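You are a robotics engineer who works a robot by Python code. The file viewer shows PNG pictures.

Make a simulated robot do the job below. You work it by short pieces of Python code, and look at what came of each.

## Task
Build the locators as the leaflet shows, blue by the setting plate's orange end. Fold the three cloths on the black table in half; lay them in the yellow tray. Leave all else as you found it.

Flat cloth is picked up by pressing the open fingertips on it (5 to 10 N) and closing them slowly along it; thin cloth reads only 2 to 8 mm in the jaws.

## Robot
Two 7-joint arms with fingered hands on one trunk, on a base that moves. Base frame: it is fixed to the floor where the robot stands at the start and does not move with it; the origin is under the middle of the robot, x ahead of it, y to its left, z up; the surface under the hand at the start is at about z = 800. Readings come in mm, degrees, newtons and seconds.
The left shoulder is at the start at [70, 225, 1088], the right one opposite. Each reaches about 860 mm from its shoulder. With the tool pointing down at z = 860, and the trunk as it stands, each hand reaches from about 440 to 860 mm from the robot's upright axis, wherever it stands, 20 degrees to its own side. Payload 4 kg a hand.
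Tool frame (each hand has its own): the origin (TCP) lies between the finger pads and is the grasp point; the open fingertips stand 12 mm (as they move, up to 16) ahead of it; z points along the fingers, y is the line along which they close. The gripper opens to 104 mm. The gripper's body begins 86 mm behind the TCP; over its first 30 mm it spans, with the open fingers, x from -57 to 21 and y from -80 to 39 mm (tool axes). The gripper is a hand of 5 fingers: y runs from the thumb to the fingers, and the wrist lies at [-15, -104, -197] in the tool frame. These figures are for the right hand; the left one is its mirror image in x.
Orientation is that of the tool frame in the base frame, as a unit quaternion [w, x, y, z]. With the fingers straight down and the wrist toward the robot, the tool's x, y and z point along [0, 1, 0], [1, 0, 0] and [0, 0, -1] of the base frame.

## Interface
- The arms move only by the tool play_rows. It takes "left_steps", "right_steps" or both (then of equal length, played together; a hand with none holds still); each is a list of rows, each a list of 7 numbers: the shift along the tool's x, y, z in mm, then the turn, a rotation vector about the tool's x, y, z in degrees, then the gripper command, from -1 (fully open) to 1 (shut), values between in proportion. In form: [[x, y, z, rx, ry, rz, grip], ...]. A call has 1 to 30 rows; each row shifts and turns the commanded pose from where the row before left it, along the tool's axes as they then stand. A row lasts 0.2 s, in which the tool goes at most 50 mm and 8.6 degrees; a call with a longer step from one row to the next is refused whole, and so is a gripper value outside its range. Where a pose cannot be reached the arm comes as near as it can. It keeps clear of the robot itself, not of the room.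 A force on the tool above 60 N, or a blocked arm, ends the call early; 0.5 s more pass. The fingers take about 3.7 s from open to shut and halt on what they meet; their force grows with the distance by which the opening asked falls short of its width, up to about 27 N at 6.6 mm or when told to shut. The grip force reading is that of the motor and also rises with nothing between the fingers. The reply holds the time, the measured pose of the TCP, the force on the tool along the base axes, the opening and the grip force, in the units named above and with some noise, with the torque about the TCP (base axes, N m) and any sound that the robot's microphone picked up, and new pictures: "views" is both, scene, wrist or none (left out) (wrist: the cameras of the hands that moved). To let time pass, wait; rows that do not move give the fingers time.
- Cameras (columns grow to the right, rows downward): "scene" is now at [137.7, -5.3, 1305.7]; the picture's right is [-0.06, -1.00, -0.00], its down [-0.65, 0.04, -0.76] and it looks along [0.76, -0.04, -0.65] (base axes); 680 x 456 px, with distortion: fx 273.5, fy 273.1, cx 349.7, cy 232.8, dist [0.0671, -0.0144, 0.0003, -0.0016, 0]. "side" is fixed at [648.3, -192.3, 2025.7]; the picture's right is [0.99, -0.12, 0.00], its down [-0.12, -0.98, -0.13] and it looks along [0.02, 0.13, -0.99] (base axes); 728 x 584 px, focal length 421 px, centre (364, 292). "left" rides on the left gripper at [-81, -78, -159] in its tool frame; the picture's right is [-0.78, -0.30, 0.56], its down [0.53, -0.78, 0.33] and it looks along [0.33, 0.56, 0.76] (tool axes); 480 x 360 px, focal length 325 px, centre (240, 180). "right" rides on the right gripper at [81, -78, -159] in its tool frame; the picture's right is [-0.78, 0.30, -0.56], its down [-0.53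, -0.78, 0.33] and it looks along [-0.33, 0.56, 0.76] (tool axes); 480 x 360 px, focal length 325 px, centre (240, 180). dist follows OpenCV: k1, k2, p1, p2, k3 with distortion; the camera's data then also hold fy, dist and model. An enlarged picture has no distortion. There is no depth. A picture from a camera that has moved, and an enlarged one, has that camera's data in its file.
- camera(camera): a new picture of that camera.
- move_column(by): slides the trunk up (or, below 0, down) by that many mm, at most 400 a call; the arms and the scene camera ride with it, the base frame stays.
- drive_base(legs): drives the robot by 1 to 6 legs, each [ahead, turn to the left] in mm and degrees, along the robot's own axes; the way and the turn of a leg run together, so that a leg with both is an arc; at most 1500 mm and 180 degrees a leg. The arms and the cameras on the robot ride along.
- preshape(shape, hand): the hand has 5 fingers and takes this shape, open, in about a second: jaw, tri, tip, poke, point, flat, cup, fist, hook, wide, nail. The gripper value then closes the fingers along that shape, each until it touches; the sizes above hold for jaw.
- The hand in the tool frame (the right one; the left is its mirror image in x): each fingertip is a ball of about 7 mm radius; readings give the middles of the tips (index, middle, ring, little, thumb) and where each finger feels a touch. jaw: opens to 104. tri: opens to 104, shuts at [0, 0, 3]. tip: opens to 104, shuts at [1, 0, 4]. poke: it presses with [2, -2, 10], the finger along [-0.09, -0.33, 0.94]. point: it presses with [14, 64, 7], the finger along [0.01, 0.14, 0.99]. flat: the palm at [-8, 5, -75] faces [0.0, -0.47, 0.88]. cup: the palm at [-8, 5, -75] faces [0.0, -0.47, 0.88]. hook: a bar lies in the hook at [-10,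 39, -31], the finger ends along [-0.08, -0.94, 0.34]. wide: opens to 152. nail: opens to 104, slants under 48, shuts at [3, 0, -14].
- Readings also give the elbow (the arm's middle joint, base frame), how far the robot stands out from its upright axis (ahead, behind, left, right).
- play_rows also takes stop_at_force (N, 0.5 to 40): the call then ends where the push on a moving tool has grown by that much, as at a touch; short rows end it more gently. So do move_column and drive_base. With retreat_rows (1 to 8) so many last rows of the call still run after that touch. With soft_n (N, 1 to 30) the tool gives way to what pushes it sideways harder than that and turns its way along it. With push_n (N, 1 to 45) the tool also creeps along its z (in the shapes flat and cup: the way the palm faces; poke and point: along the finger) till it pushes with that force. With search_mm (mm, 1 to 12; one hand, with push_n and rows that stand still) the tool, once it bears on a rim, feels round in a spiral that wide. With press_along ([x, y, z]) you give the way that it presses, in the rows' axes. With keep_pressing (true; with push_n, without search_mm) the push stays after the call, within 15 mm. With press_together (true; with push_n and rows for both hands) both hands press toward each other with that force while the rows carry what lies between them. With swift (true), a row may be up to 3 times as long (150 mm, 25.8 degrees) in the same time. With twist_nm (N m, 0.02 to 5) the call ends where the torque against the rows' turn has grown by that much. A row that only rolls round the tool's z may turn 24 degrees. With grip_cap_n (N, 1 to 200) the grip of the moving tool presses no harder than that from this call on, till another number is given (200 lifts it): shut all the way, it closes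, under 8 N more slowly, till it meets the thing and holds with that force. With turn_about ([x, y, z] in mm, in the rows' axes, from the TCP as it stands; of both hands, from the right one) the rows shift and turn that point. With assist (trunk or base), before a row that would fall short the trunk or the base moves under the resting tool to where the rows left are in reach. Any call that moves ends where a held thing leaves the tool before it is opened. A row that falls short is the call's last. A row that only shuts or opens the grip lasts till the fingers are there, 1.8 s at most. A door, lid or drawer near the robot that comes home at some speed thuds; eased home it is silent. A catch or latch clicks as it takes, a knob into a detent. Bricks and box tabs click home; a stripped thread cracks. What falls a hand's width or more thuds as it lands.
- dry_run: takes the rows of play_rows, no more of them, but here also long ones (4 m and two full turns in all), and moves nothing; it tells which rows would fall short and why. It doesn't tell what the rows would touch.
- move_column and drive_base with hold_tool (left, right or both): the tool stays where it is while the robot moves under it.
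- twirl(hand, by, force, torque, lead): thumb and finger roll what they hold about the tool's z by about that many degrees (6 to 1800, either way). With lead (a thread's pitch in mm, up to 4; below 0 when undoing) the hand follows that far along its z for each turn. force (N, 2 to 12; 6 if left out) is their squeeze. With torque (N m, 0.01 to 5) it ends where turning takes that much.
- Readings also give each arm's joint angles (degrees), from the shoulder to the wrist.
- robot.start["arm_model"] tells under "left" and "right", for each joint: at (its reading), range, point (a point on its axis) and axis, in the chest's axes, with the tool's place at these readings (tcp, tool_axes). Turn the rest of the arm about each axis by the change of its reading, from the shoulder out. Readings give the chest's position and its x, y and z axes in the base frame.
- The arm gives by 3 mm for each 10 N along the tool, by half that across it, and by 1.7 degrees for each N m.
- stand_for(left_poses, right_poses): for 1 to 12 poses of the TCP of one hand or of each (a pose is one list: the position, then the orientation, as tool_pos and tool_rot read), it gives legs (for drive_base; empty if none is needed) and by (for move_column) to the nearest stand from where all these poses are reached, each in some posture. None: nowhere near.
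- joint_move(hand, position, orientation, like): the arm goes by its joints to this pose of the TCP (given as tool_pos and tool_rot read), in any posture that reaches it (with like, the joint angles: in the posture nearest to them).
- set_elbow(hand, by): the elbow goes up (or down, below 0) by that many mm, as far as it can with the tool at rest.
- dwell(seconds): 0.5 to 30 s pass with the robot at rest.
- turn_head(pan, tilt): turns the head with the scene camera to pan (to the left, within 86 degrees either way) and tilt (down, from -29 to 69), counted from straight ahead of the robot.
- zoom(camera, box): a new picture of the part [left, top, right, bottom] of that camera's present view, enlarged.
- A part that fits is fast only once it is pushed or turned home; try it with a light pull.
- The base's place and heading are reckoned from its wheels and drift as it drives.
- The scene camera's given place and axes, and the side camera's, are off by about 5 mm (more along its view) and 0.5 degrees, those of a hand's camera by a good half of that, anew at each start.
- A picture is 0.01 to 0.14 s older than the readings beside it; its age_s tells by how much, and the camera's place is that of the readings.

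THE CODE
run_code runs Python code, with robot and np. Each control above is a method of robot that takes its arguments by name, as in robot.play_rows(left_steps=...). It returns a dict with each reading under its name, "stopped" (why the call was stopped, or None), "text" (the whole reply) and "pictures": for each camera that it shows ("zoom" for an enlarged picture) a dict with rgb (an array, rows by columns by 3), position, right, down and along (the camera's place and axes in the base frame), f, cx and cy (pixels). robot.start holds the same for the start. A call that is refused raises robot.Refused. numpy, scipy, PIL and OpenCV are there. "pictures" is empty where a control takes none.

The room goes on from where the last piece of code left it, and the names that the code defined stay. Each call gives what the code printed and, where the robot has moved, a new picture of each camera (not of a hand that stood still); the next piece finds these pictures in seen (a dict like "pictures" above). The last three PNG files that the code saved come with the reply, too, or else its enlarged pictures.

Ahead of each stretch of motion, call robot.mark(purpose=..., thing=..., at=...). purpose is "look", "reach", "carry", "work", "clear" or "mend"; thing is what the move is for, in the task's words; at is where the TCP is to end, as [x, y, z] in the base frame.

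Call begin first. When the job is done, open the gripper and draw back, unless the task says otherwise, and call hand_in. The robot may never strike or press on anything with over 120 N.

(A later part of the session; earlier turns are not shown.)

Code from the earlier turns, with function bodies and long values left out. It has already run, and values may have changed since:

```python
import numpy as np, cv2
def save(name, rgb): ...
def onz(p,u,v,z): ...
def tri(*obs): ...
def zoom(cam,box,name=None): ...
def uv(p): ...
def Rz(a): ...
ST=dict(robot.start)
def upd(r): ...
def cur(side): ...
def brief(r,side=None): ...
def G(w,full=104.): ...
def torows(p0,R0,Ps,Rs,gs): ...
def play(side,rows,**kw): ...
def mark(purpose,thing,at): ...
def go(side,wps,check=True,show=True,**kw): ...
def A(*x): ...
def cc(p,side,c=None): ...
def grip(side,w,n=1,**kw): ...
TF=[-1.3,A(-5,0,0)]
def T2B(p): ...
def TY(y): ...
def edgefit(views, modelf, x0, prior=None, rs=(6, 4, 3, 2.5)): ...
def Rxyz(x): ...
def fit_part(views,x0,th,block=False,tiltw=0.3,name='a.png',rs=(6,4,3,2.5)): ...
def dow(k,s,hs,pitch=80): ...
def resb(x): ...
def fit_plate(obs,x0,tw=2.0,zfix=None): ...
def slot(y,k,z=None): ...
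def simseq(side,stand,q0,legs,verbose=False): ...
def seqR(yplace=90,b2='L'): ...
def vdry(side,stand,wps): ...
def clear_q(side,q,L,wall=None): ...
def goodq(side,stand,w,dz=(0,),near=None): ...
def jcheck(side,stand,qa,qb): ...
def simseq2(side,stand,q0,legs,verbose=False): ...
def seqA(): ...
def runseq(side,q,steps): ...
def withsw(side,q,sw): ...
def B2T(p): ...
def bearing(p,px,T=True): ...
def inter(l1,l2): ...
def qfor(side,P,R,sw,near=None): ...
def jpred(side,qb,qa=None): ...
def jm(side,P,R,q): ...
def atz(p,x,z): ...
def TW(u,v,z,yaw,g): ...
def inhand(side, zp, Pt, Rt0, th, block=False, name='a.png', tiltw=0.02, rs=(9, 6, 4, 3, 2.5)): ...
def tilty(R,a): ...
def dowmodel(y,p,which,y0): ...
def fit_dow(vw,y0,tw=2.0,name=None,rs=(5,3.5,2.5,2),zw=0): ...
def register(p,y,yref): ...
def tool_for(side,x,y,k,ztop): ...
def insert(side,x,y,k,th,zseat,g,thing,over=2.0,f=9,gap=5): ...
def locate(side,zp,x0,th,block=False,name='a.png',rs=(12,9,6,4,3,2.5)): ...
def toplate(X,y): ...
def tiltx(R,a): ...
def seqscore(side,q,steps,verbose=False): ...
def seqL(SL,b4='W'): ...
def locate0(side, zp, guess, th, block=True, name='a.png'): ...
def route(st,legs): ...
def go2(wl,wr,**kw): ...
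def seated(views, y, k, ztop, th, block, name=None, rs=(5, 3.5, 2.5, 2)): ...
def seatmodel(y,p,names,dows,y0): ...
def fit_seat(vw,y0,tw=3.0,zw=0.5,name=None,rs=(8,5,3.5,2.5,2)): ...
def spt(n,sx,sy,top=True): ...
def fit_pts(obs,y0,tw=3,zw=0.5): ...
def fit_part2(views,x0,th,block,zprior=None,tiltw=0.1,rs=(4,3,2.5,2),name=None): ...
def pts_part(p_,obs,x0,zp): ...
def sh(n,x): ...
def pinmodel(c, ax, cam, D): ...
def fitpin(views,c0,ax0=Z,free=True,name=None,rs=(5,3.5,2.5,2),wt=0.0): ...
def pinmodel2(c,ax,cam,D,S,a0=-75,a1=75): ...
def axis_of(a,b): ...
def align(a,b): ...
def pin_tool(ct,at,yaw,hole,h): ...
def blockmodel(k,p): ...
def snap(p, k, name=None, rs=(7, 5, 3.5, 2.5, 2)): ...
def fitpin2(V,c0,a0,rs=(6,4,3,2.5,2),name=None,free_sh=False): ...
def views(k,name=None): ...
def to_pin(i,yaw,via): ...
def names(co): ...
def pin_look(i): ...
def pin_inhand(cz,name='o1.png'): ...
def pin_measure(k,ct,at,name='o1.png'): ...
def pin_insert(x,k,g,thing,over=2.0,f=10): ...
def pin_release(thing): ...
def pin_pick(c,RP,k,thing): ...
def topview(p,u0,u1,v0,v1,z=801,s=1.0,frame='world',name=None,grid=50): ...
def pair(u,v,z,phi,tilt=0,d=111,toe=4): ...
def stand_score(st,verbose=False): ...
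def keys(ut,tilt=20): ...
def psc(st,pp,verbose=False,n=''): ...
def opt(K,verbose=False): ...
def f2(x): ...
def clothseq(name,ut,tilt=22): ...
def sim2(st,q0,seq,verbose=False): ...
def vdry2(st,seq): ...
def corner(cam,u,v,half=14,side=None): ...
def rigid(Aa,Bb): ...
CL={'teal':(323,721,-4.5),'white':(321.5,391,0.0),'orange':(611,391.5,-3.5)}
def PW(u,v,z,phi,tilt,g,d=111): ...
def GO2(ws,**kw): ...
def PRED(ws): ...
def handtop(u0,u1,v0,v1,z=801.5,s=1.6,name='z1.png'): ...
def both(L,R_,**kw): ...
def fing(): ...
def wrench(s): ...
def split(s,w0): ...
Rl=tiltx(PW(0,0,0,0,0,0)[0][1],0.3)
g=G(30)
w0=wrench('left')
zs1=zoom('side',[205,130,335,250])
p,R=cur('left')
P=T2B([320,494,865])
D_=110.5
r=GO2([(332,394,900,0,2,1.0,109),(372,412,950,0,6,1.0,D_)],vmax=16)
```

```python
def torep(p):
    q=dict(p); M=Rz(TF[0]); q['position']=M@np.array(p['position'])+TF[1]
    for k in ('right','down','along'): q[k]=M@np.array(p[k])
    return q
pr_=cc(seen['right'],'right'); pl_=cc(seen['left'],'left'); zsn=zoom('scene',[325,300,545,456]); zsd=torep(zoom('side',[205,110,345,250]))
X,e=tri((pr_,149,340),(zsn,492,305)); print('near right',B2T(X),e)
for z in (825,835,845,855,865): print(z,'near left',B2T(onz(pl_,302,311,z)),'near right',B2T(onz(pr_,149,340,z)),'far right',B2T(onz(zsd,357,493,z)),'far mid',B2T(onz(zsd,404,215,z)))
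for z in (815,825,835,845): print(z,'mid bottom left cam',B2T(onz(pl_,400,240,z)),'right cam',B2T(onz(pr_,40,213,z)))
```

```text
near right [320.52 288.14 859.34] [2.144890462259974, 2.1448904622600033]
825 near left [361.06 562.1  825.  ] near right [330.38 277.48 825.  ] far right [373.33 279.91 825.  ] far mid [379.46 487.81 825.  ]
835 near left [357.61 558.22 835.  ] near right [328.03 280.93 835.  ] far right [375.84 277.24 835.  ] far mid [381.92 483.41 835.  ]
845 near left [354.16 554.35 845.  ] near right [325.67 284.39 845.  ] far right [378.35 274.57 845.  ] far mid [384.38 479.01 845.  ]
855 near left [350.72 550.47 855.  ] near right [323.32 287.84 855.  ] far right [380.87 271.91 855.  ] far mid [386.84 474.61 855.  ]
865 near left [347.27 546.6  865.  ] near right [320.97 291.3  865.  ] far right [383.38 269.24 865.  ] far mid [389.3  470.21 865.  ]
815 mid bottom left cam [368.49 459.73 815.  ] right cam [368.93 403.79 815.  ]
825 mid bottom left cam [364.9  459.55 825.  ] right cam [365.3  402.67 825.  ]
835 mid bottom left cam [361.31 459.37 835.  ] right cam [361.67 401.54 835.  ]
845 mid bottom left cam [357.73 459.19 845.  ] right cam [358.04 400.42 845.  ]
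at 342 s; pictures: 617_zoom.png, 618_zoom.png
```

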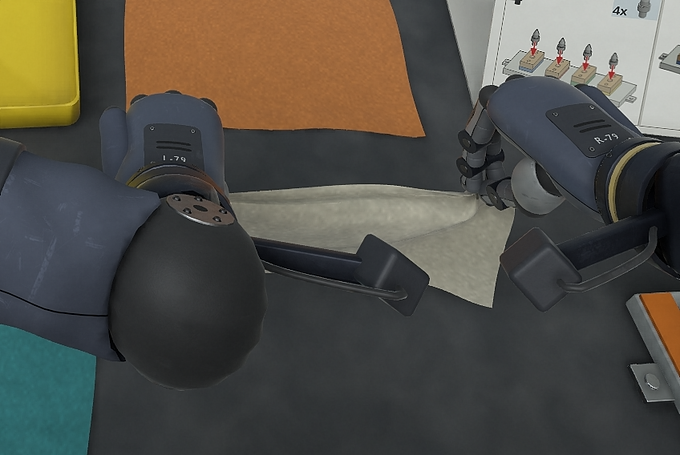

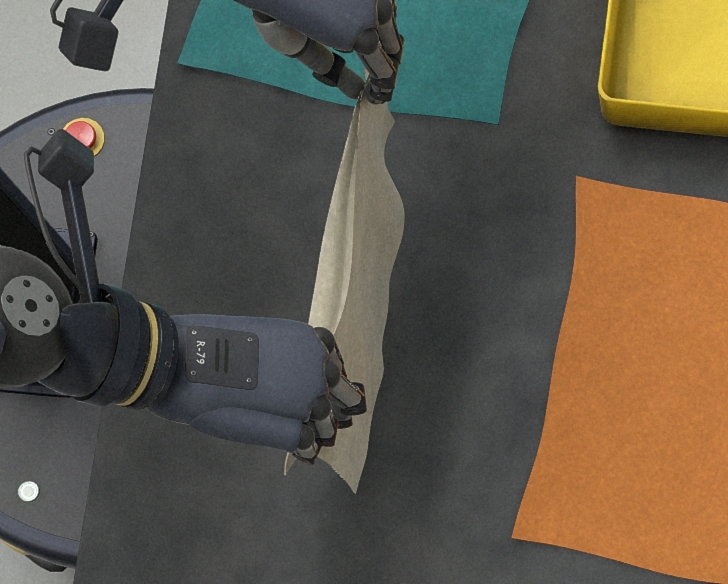

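```python
def DRY2(ws,show=True):
    kw={}
    for i,s in enumerate(('left','right')):
        W_=[PW(*w)[i] for w in ws]; kw[s+'_steps']=torows(*cur(s),[w[0] for w in W_],[w[1] for w in W_],[w[2] for w in W_])
    t=robot.dry_run(**kw)['text']; t=' | '.join(l for l in t.split('\n') if 'fingertips' not in l); print(t[:500]); return t
def layF(ue,tilt,d,vc=747,dz=0):
    return [(ue-132,vc,941+dz,0,tilt*0.8,1.0,d),(ue-87,vc,911+dz,0,tilt,1.0,d),(ue-47,vc,873+dz,0,tilt,1.0,d),(ue-13,vc,839+dz,0,tilt,1.0,d),(ue,vc,825+dz,0,tilt,1.0,d)]
car=[(410,580,956,0,6,1.0,D_),(450,730,957,0,7,1.0,D_)]
for ue,tilt in ((672,5),(672,10),(672,15),(672,20),(690,20)):
    print(ue,tilt); DRY2(car+layF(ue,tilt,D_)); PRED(car+layF(ue,tilt,D_))
```

```text
672 5
every row is in reach
rows 17 hand clr 318 arm clr 481 jointmargin 15 err 0 elbowz 1170 q [  71.   26. -120.   49.   54.  -14.   59.] el [ 552.  841. 1208.]
rows 17 hand clr 150 arm clr 288 jointmargin 9 err 0 elbowz 1157 q [ 60. -12. -96.  19.  39. -31.  58.] el [ 433.  362. 1157.]
672 10
every row is in reach
rows 17 hand clr 318 arm clr 481 jointmargin 15 err 0 elbowz 1170 q [  67.   29. -111.   52.   27.  -16.   77.] el [ 542.  859. 1193.]
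rows 17 hand clr 150 arm clr 288 jointmargin 9 err 0 elbowz 1152 q [  60.   -8. -100.   28.   26.  -33.   74.] el [ 431.  341. 1152.]
672 15
every row is in reach
rows 17 hand clr 318 arm clr 481 jointmargin 15 err 0 elbowz 1170 q [  62.   32. -104.   55.    6.  -18.   91.] el [ 531.  872. 1177.]
rows 17 hand clr 150 arm clr 288 jointmargin 9 err 0 elbowz 1146 q [  59.   -6. -102.   33.   13.  -34.   86.] el [ 428.  331. 1146.]
672 20
every row is in reach
rows 17 hand clr 318 arm clr 481 jointmargin 15 err 0 elbowz 1161 q [ 58.  33. -98.  56. -13. -20. 103.] el [ 519.  881. 1161.]
rows 17 hand clr 150 arm clr 288 jointmargin 9 err 0 elbowz 1140 q [  58.   -5. -104.   35.    2.  -36.   96.] el [ 424.  326. 1140.]
690 20
every row is in reach
rows 18 hand clr 318 arm clr 480 jointmargin 15 err 0 elbowz 1157 q [ 58.  29. -97.  50. -11. -16. 101.] el [ 523.  862. 1157.]
rows 18 hand clr 150 arm clr 287 jointmargin 9 err 0 elbowz 1141 q [  57.  -11. -103.   22.    4.  -29.   94.] el [ 423.  359. 1141.]
at 342 s; pictures: scene, side
```

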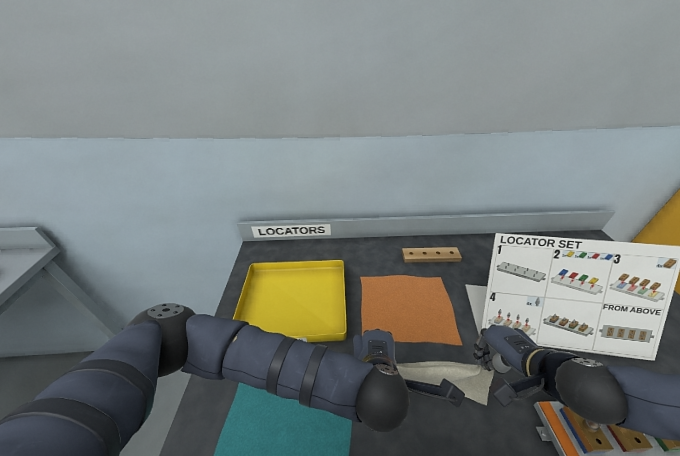

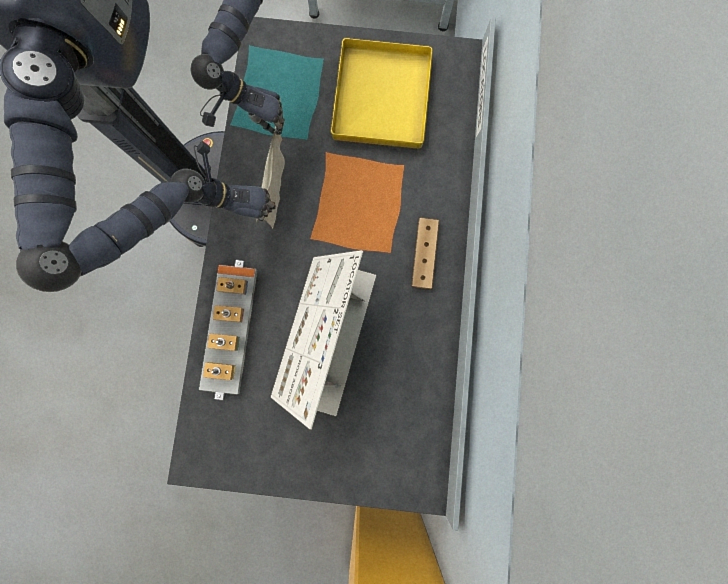

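```python
mark('carry','white cloth',PW(672,747,825,0,11,1,D_)[0][0])
r=GO2([(408,570,956,0,6,1.0,D_),(450,715,957,0,7,1.0,D_),(480,747,956,0,8,1.0,D_)],vmax=30); fing()
ims=[]
for sd in ('left','right'):
    topview(cc(seen[sd] if False else robot.camera(camera=sd)['pictures'][sd],sd),440,820,550,930,z=838,s=1.7,frame='rep',name='z1.png',grid=50); ims.append(cv2.cvtColor(cv2.imread('z1.png'),cv2.COLOR_BGR2RGB))
save('z1.png',np.hstack(ims)); zoom('scene',[190,240,400,381],'z2.png');
```

```text
13 rows
stopped: None t 345.7
left [681.6 708.4 957.6] yaw -20.7 z [ 0.14 -0.03 -0.99] F [1.1, -3.4, -1.3] w 8.6 f 14.0 q [75.0, 64.7, -108.0, 118.2, 17.6, -47.4, 80.6] el [460.0, 1026.0, 1271.0]
right [629.  493.3 956.6] yaw -6.8 z [ 0.14 -0.03 -0.99] F [0.5, -2.0, -0.8] w 0.0 f 26.9 q [68.5, 15.9, -99.8, 103.9, 20.1, -80.9, 93.1] el [420.0, 202.0, 1197.0]
left [479.98 857.84 957.6 ] F [1.1, -3.4, -1.3] w 8.6 f 14.0 tips [[-2.7, 7.7, 2.9], [7.5, -2.1, -58.3], [-2.5, -6.8, 0.7]] touch None
right [479.82 636.4  956.6 ] F [0.5, -2.0, -0.8] w 0.0 f 26.9 tips [[8.6, 3.5, 3.0], [-8.3, 2.2, 2.7], [0.3, -5.2, 2.1]] touch None
at 347 s; pictures: scene, right, left, side, z1.png, z2.png
```

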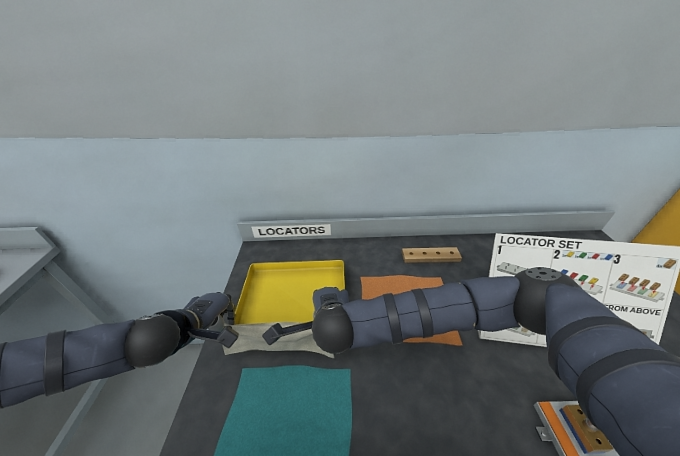

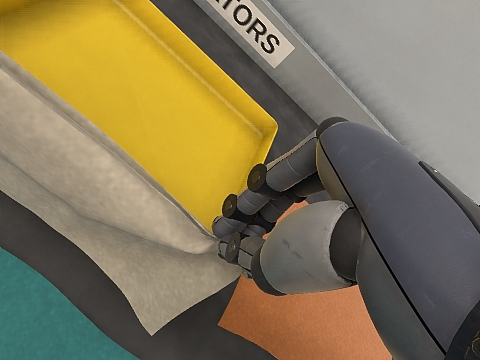

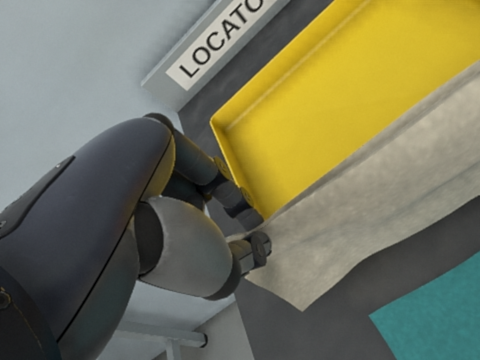

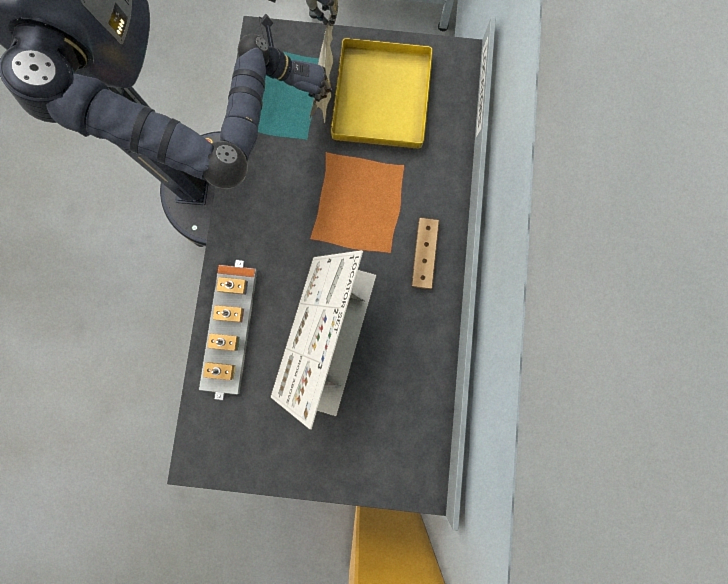

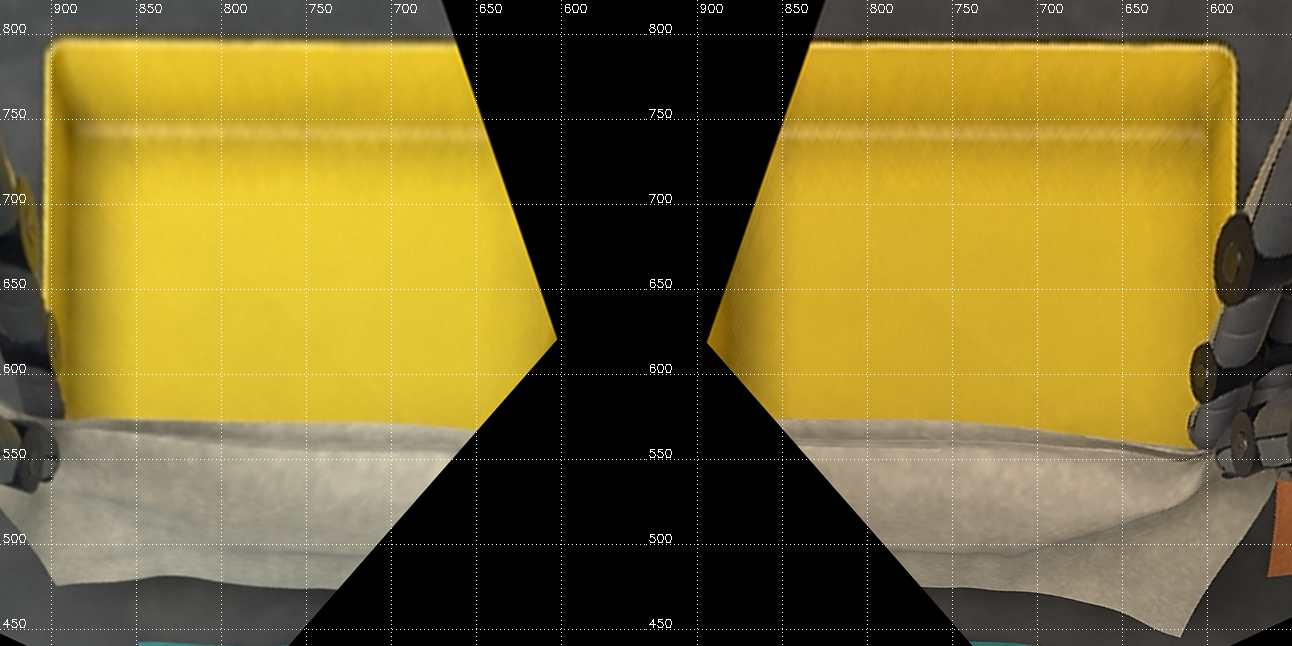

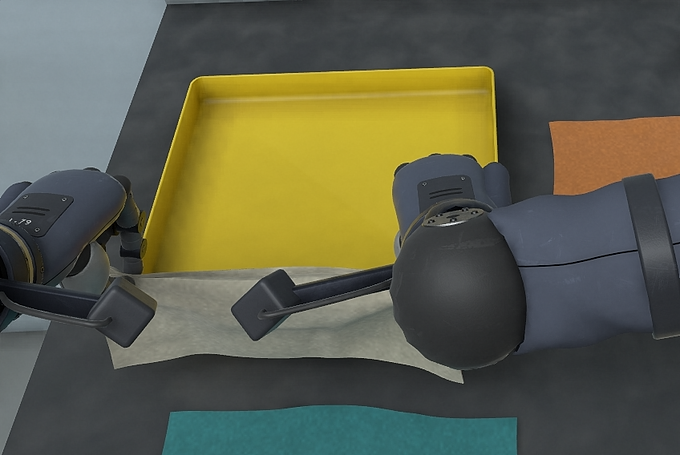

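```python
W=layF(674,11,D_,vc=746.5,dz=2)
r=GO2(W[:3],vmax=22); fing()
zoom('scene',[190,240,400,381],'z2.png'); zoom('side',[305,10,455,160],'z3.png');
```

```text
9 rows
stopped: None t 349.1
left [823.9 671.7 873.6] yaw -20.9 z [ 0.18 -0.04 -0.98] F [-1.0, -2.2, -1.5] w 8.6 f 14.1 q [68.6, 42.1, -106.1, 76.7, 19.0, -27.9, 79.9] el [526.0, 926.0, 1220.0]
right [772.  458.9 875.4] yaw -6.2 z [ 0.19 -0.04 -0.98] F [0.3, -1.6, 0.1] w 0.0 f 26.8 q [64.2, 5.6, -99.8, 62.0, 18.6, -51.0, 83.9] el [431.0, 260.0, 1172.0]
left [626.92 855.89 873.6 ] F [-1.0, -2.2, -1.5] w 8.6 f 14.1 tips [[-2.7, 7.7, 2.9], [7.5, -2.1, -58.3], [-2.5, -6.8, 0.7]] touch None
right [626.9  636.85 875.4 ] F [0.3, -1.6, 0.1] w 0.0 f 26.8 tips [[8.6, 3.5, 3.0], [-8.3, 2.2, 2.7], [0.3, -5.2, 2.1]] touch None
at 349 s; pictures: scene, right, left, side, z2.png, z3.png
```

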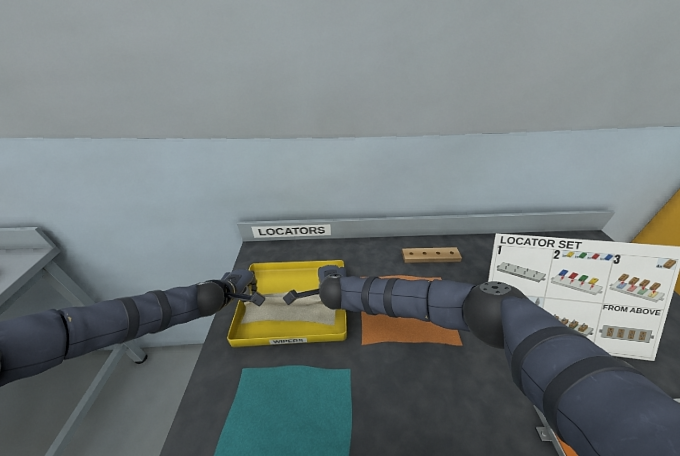

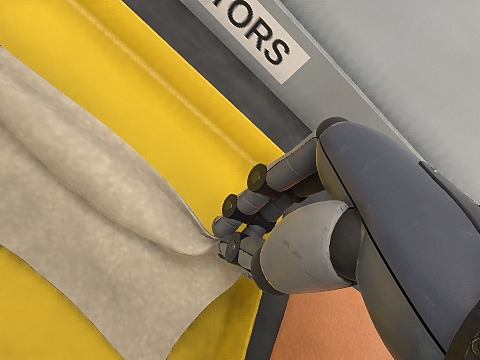

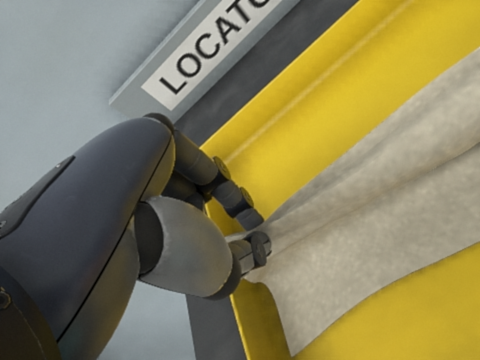

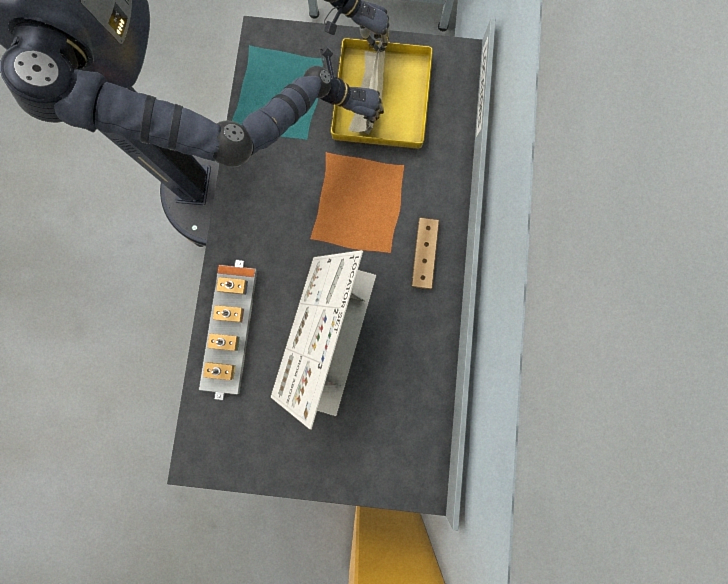

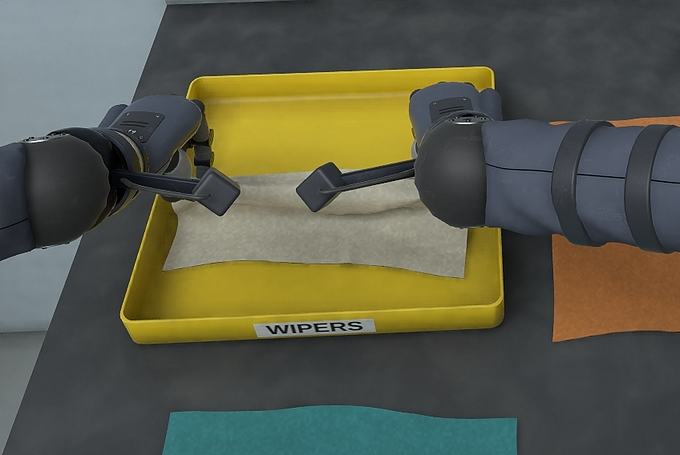

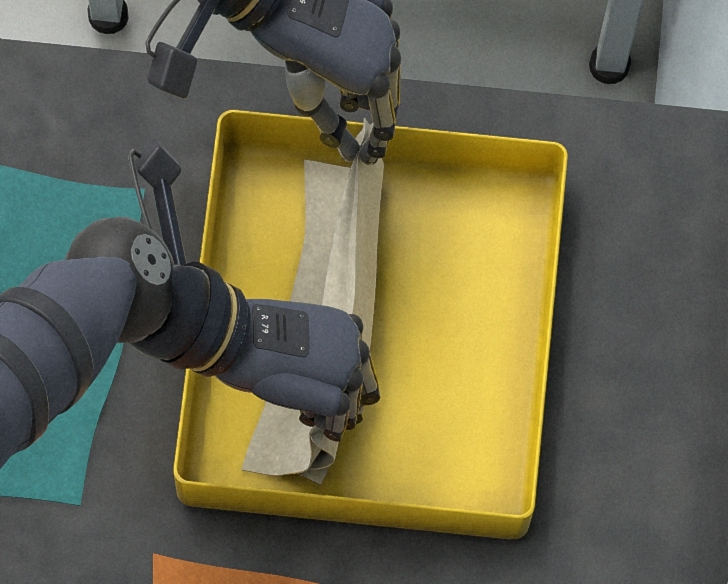

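```python
zoom('side',[340,110,400,150],'z3.png'); zoom('side',[345,25,405,65],'z2.png'); zoom('right',[100,180,340,360],'z1.png')
x_,y_,h_=ST['robot x, y, heading']; st0=(*B2T([x_,y_,0])[:2],h_-TY(0))
q0={s:ST[s+'_joint angles'] for s in ('left','right')}
def seqF(name,ue):
    u,v,f=CL[name]; S=[('to '+name,[(u,v,860,f,0),(u,v,812,f,0)])]
    if name=='teal': C=[(u+8,v,865,f,1),(u+75,v+10,940,f*0.6,6),(u+150,745,958,0,8)]
    elif name=='orange': C=[(u-5,v+3,865,f,0),(u-45,v+50,948,f*0.7,6),(u-120,v+200,962,f*0.3,8),(465,720,958,0,8)]
    S.append(('carry',C)); S.append(('lay',[(560,746,925,0,10),(ue-40,746,865,0,11),(ue,746,828,0,11)])); S.append(('off',[(ue+5,746,850,0,11),(ue-40,746,910,0,8)]))
    return S
for dz in (-50,-80,-110):
    print(dz); print(sim2((*st0,1318+dz),q0,[('stay',[(630,746,873,0,11)]),('lay',[(675,746,855,0,12),(710,746,826,0,13)]),('off',[(690,746,900,0,10)])]+seqF('orange',680)+seqF('teal',680),verbose=(dz==-80)).round())
```

```text
-50
[18. 71. 40.  8. 28. -0.]
-80
left  stay      3 [566. 650. 282.  37.  84.  -0.] [  80.   46. -110.   86.   31.  -33.   73.] [ 274. 1053. 1190.]
left  lay       4 [558. 641. 256.  35.  56.  -0.] [  75.   31. -112.   56.   39.  -18.   67.] [ 319.  982. 1157.]
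left  off       3 [564. 648. 271.  29.  68.  -0.] [  88.   37. -118.   71.   51.  -26.   61.] [ 311. 1013. 1219.]
left  to orange 18 [222. 302. 179.  14.  46.  -0.] [  73.   -9. -111.   46.   52.  -45.   70.] [ 348.  762. 1139.]
left  carry     14 [236. 315. 183.  16.  56.  -0.] [ 100.   62. -123.  128.   29.  -54.   84.] [ 202. 1113. 1257.]
left  lay       8 [558. 642. 235.  24.  66.  -0.] [  81.   33. -122.   66.   33.  -20.   81.] [ 317.  997. 1185.]
left  off       4 [564. 648. 271.  17.  71.  -0.] [  98.   40. -130.   85.   44.  -28.   76.] [ 297. 1032. 1260.]
left  to teal   15 [579. 662.  79.   5.  99.  -0.] [  78.   63. -134.  131.   -1.  -54.   99.] [ 191. 1116. 1191.]
left  carry     8 [581. 701.  83.   4. 126.  -0.] [ 105.   65. -129.  126.   30.  -49.   82.] [ 188. 1119. 1268.]
left  lay       8 [558. 642. 244.  19.  66.  -0.] [  83.   32. -126.   66.   31.  -19.   85.] [ 321.  993. 1191.]
left  off       4 [564. 648. 269.  13.  71.  -0.] [ 100.   39. -134.   85.   43.  -26.   80.] [ 301. 1026. 1270.]
right stay      3 [373. 263. 203.  32.  71.  -0.] [ 71.  10. -97.  73.  26. -59.  80.] [ 358.  340. 1132.]
right lay       4 [368. 275. 177.  20.  38.  -0.] [ 68.  -3. -97.  38.  29. -38.  70.] [ 349.  418. 1110.]
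right off       3 [374. 283. 198.  26.  53.  -0.] [ 75.   5. -95.  57.  36. -51.  68.] [ 365.  373. 1150.]
right to orange 18 [ 18.  71. 223.  38.  68.  -0.] [  70.   51. -101.   78.   50.  -32.   51.] [ 259.  135. 1158.]
right carry     14 [ 24.  96. 165.  20.  85.  -0.] [ 77.  23. -95. 117.  29. -88.  91.] [ 352.  272. 1164.]
right lay       8 [369. 259. 187.  25.  51.  -0.] [ 68.   2. -98.  51.  28. -45.  74.] [ 352.  388. 1113.]
right off       4 [374. 270. 200.  28.  57.  -0.] [ 76.  10. -95.  72.  35. -60.  74.] [ 365.  341. 1156.]
right to teal   16 [369. 247.  39.  13.  87.  -0.] [  58.   17. -111.  120.   14.  -96.  111.] [ 316.  303. 1061.]
right carry     8 [379. 247.  42.  13. 112.  -0.] [ 75.  18. -93. 112.  29. -88.  90.] [ 357.  296. 1155.]
right lay       8 [369. 258. 186.  25.  51.  -0.] [ 68.   2. -96.  51.  27. -46.  73.] [ 351.  387. 1110.]
right off       4 [374. 268. 199.  28.  57.  -0.] [ 75.  10. -94.  72.  34. -61.  73.] [ 364.  341. 1151.]
[18. 71. 39.  4. 38. -0.]
-110
[18. 71. 39.  2. 44. -0.]
at 349 s; pictures: z3.png, z2.png, z1.png
```

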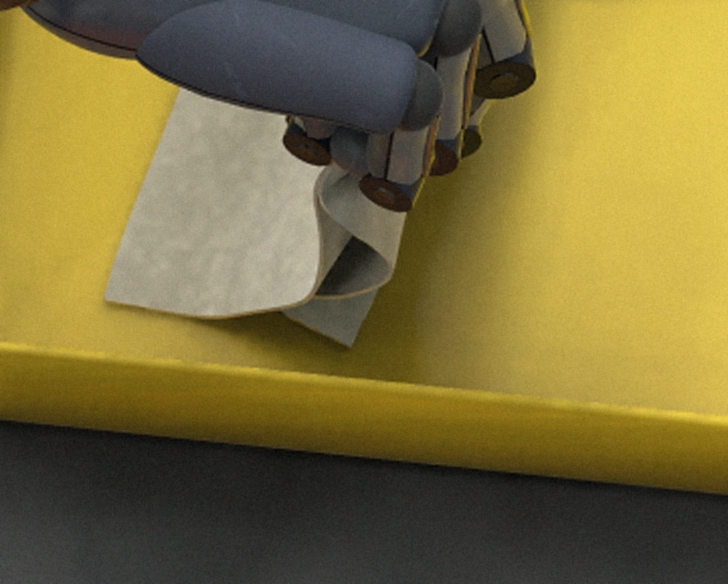

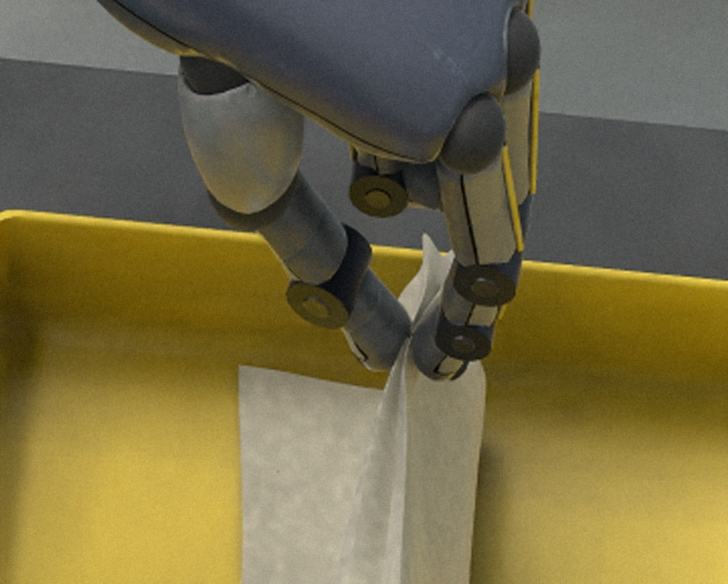

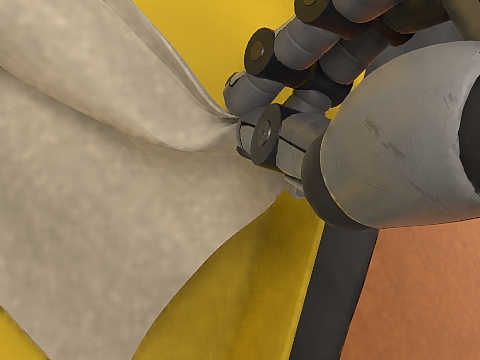

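```python
mark('carry','white cloth',PW(745,746,826,0,11,1,D_)[0][0])
r=upd(robot.drive_base(legs=[[90,0]],hold_tool='both')); brief(r); fing(); print(ST['robot x, y, heading'])
ws=[(655,746.5,893,0,11,1.0,D_),(690,746.5,890,0,11,1.0,D_),(725,746.5,858,0,11,1.0,D_),(748,746.5,827,0,11,1.0,D_)]
DRY2(ws); PRED(ws)
topview(cc(robot.camera(camera='left')['pictures']['left'],'left'),540,820,550,930,z=842,s=1.7,frame='rep',name='z1.png',grid=50);
```

```text
stopped: None t 352.0
left [825.  672.2 874. ] yaw -20.8 z [ 0.18 -0.04 -0.98] F [0.9, -2.2, -1.5] w 8.6 f 14.1 q [62.4, 53.4, -102.8, 97.4, 6.0, -38.2, 87.2] el [574.0, 962.0, 1217.0]
right [773.3 458.8 875.2] yaw -6.2 z [ 0.19 -0.04 -0.98] F [0.5, -1.3, 0.5] w 0.0 f 26.8 q [62.1, 12.1, -102.7, 84.0, 11.2, -65.5, 93.4] el [502.0, 205.0, 1162.0]
left [627.87 856.63 874.  ] F [0.9, -2.2, -1.5] w 8.6 f 14.1 tips [[-2.7, 7.7, 2.9], [7.5, -2.1, -58.3], [-2.5, -6.8, 0.7]] touch None
right [628.19 637.06 875.2 ] F [0.5, -1.3, 0.5] w 0.0 f 26.8 tips [[8.6, 3.5, 3.0], [-8.3, 2.2, 2.7], [0.3, -5.2, 2.1]] touch None
[215.7, 556.9, -13.0]
every row is in reach
rows 5 hand clr 560 arm clr 642 jointmargin 42 err 0 elbowz 1187 q [  64.   33. -105.   59.   19.  -19.   80.] el [ 621.  860. 1187.]
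rows 5 hand clr 370 arm clr 223 jointmargin 20 err 0 elbowz 1153 q [  60.   -3. -101.   39.   20.  -38.   81.] el [ 518.  293. 1153.]
at 352 s; pictures: scene, side, z1.png
```

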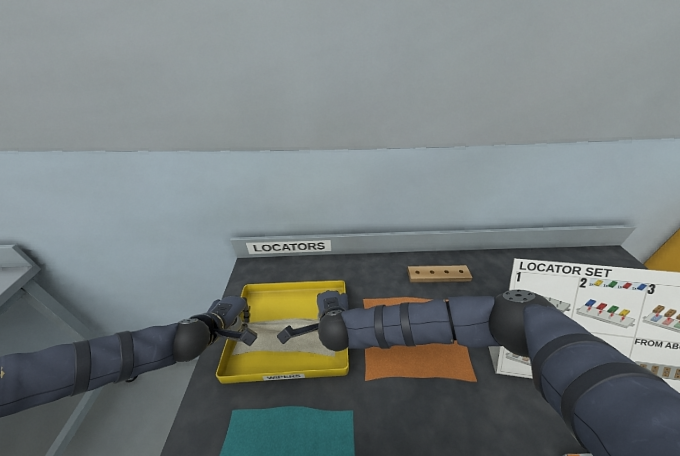

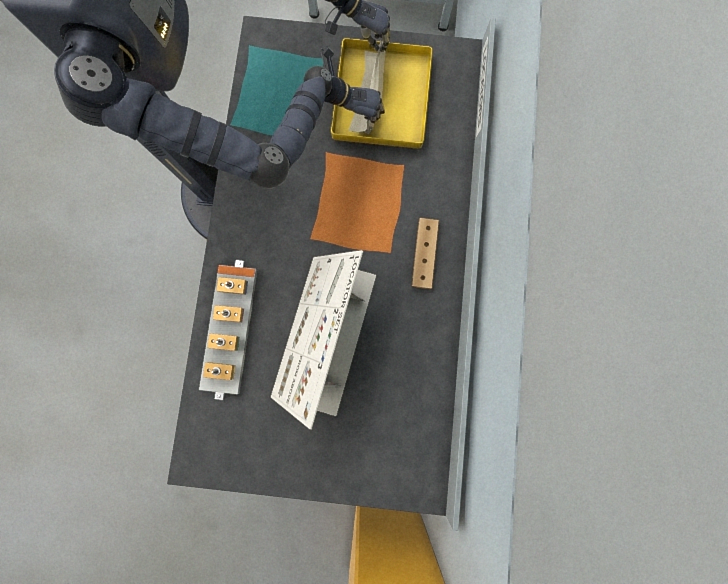

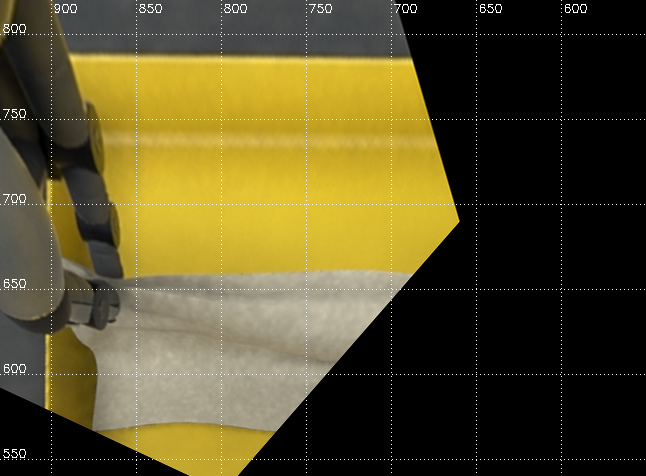

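```python
r=GO2([(650,746.5,894,0,11,1.0,D_),(692,746.5,888,0,11,1.0,D_)],vmax=16)
zoom('side',[350,105,410,150],'z3.png'); zoom('side',[350,25,410,70],'z2.png'); zoom('scene',[195,265,375,386],'z1.png');
```

```text
6 rows
stopped: None t 353.6
left [887.8 657.7 888.3] yaw -20.8 z [ 0.18 -0.04 -0.98] F [-3.1, -3.1, -3.3] w 8.6 f 13.7 q [67.6, 46.9, -103.4, 85.3, 17.5, -32.5, 79.0] el [601.0, 929.0, 1224.0]
right [835.3 442.9 887.6] yaw -6.6 z [ 0.19 -0.04 -0.98] F [-0.1, -1.6, -0.4] w 0.0 f 27.2 q [65.0, 8.7, -100.4, 71.3, 17.3, -57.1, 87.0] el [516.0, 222.0, 1177.0]
at 354 s; pictures: scene, right, left, side, z3.png, z2.png, z1.png
```

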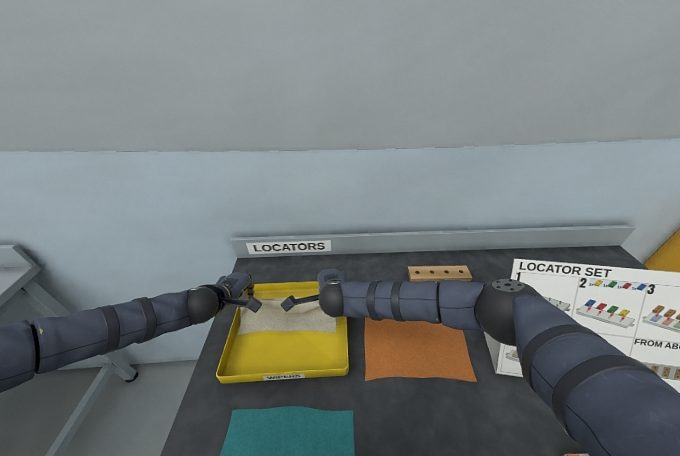

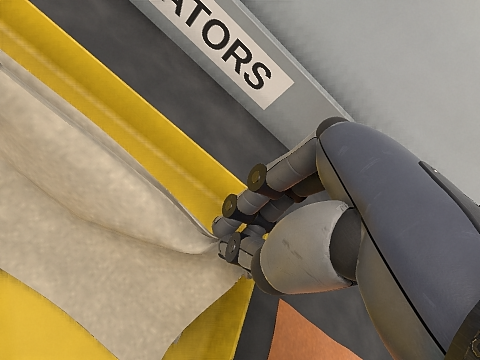

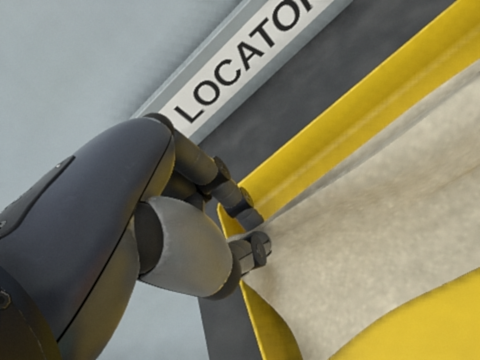

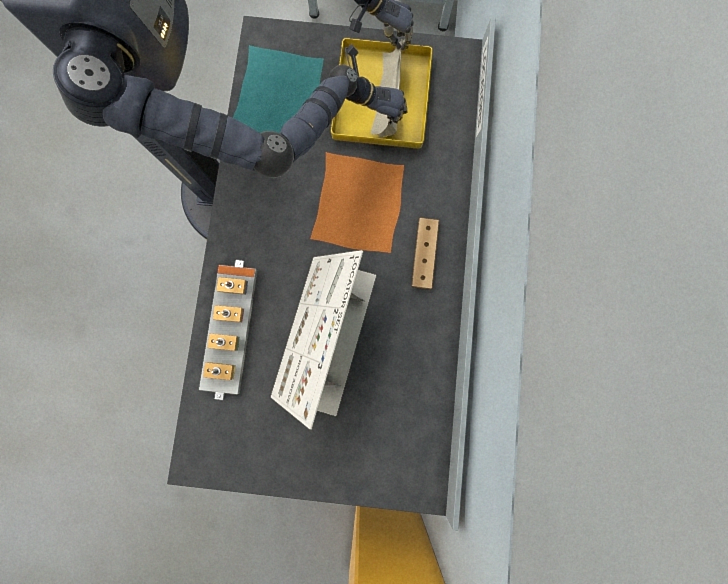

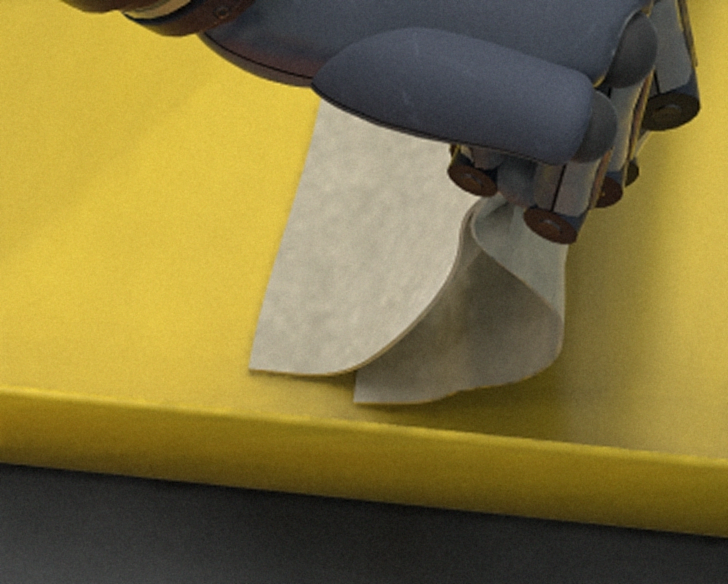

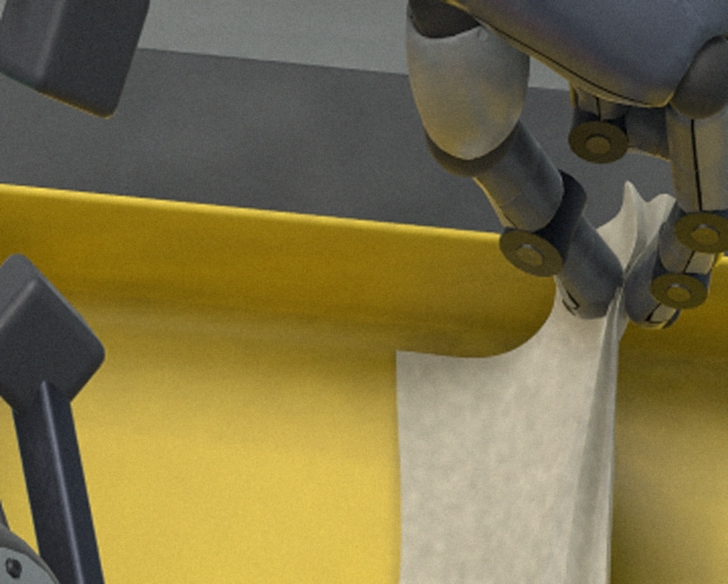

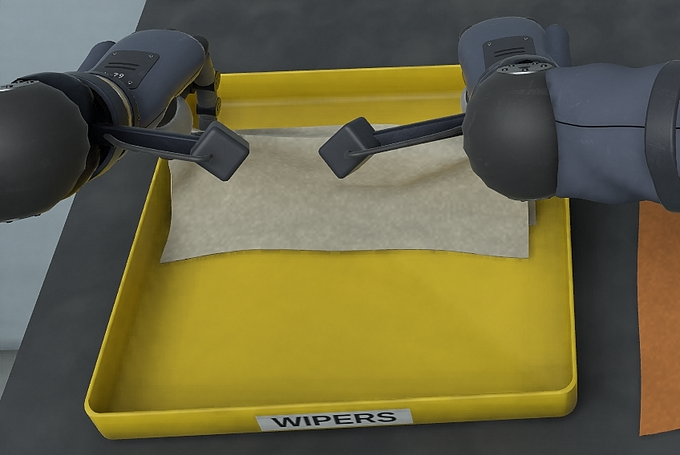

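```python
z3=zoom('side',[350,105,410,150]); z2=zoom('side',[350,25,410,70])
print('top right',uv(onz(z3,250,369,804)),'bottom right',uv(onz(z3,355,403,803)),'top left',uv(onz(z2,397,351,804)))
fing()
for sd in ('left','right'): 
    p=cc(robot.camera(camera=sd)['pictures'][sd],sd)
    print(sd,[B2T(onz(p,a,b,842)) for a,b in {'left':[(300,153),(400,66),(217,208)],'right':[(50,20),(200,135)]}[sd]])
ws=[(722,746.5,868,0,14,1.0,D_),(744,746.5,842,0,18,1.0,D_),(755,746.5,824,0,20,1.0,D_)]
DRY2(ws); PRED(ws)
```

```text
top right [626.41 614.08 804.  ] bottom right [653.85 608.28 803.  ] top left [636.35 891.15 804.  ]
left [692.32 857.42 888.3 ] F [-3.1, -3.1, -3.3] w 8.6 f 13.7 tips [[-2.7, 7.7, 2.9], [7.5, -2.1, -58.3], [-2.5, -6.8, 0.7]] touch None
right [692.19 636.3  887.6 ] F [-0.1, -1.6, -0.4] w 0.0 f 27.2 tips [[8.6, 3.5, 3.0], [-8.3, 2.2, 2.7], [0.3, -5.2, 2.1]] touch None
left [array([765.71, 810.75, 842.  ]), array([769.07, 713.7 , 842.  ]), array([779.72, 901.21, 842.  ])]
right [array([785.65, 820.45, 842.  ]), array([797.77, 681.55, 842.  ])]
every row is in reach
rows 4 hand clr 557 arm clr 640 jointmargin 45 err 0 elbowz 1146 q [ 53.  34. -89.  59. -10. -20.  92.] el [ 594.  869. 1146.]
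rows 4 hand clr 367 arm clr 236 jointmargin 19 err 0 elbowz 1138 q [  57.   -4. -102.   39.    1.  -38.   97.] el [ 509.  296. 1138.]
at 354 s; pictures: scene, side, 649_zoom.png, 650_zoom.png
```

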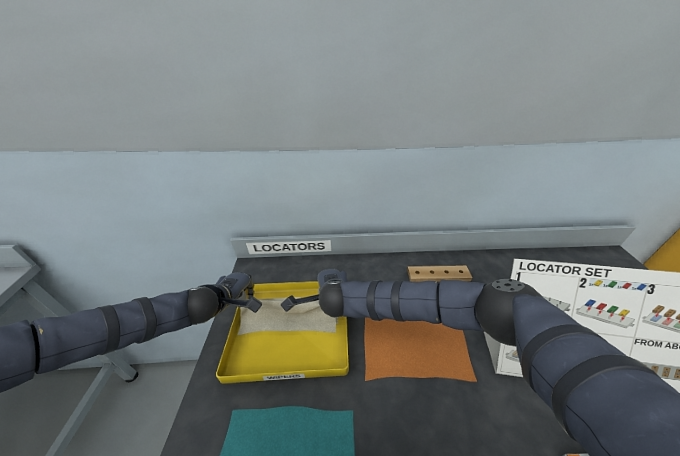

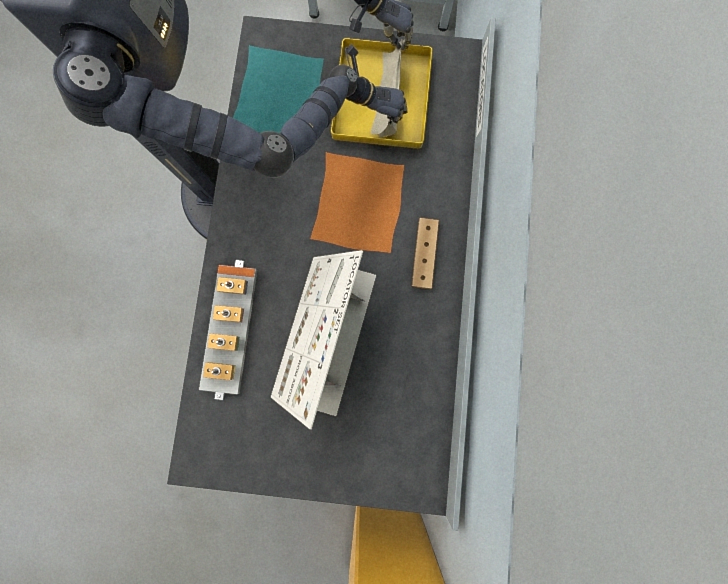

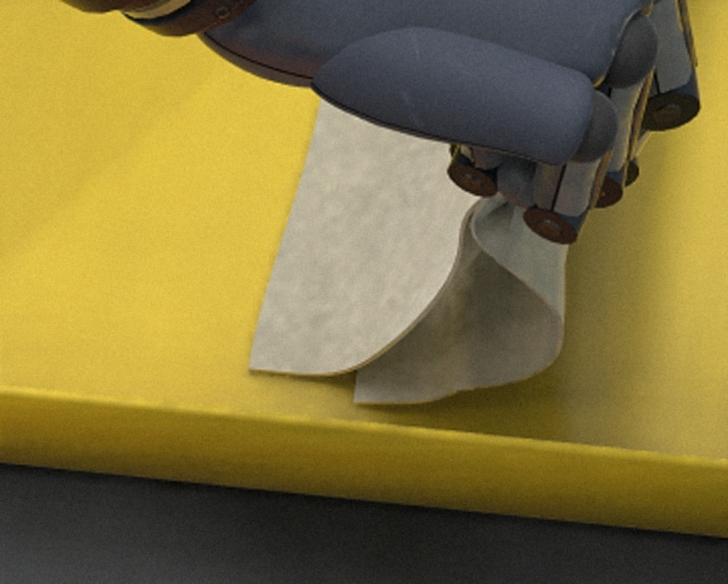

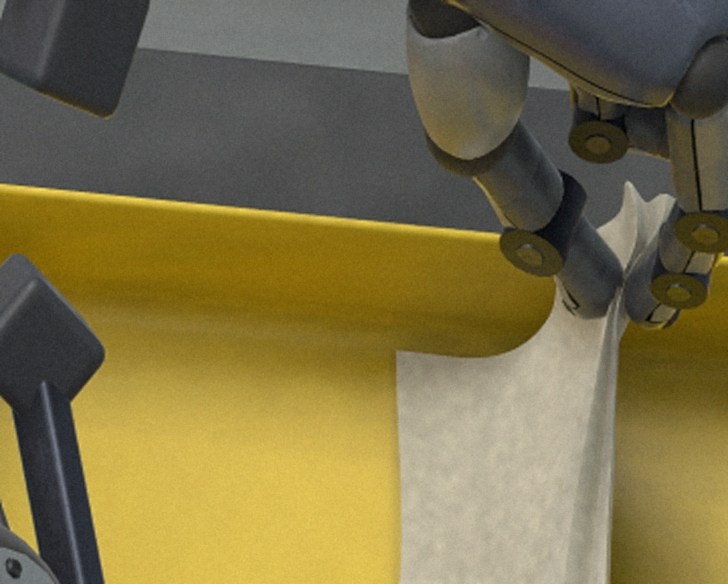

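```python
ws=[(722,743,869,0,14,1.0,D_),(745,741,843,0,18,1.0,D_),(755,741,824,0,20,1.0,D_)]
r=GO2(ws,vmax=10,stop_at_force=7); fing()
zoom('side',[350,25,450,155],'z3.png'); zoom('scene',[195,265,375,386],'z1.png');
```

```text
11 rows
stopped: None t 358.0
left [946.5 636.3 823.9] yaw -21.6 z [ 0.33 -0.08 -0.94] F [-0.2, -2.6, -1.8] w 8.6 f 13.7 q [52.5, 33.5, -88.7, 59.0, -10.3, -20.7, 92.1] el [594.0, 867.0, 1146.0]
right [893.8 422.2 823.9] yaw -6.2 z [ 0.33 -0.08 -0.94] F [0.2, -1.6, 0.8] w 0.0 f 27.2 q [56.8, -2.1, -100.7, 40.6, -0.2, -39.0, 95.6] el [507.0, 288.0, 1136.0]
left [754.42 850.53 823.9 ] F [-0.2, -2.6, -1.8] w 8.6 f 13.7 tips [[-2.7, 7.7, 2.9], [7.5, -2.1, -58.3], [-2.5, -6.8, 0.7]] touch None
right [753.93 630.04 823.9 ] F [0.2, -1.6, 0.8] w 0.0 f 27.2 tips [[8.5, 0.9, 3.1], [-8.3, 2.2, 2.7], [0.6, -4.8, 3.1]] touch None
at 358 s; pictures: scene, right, left, side, z3.png, z1.png
```

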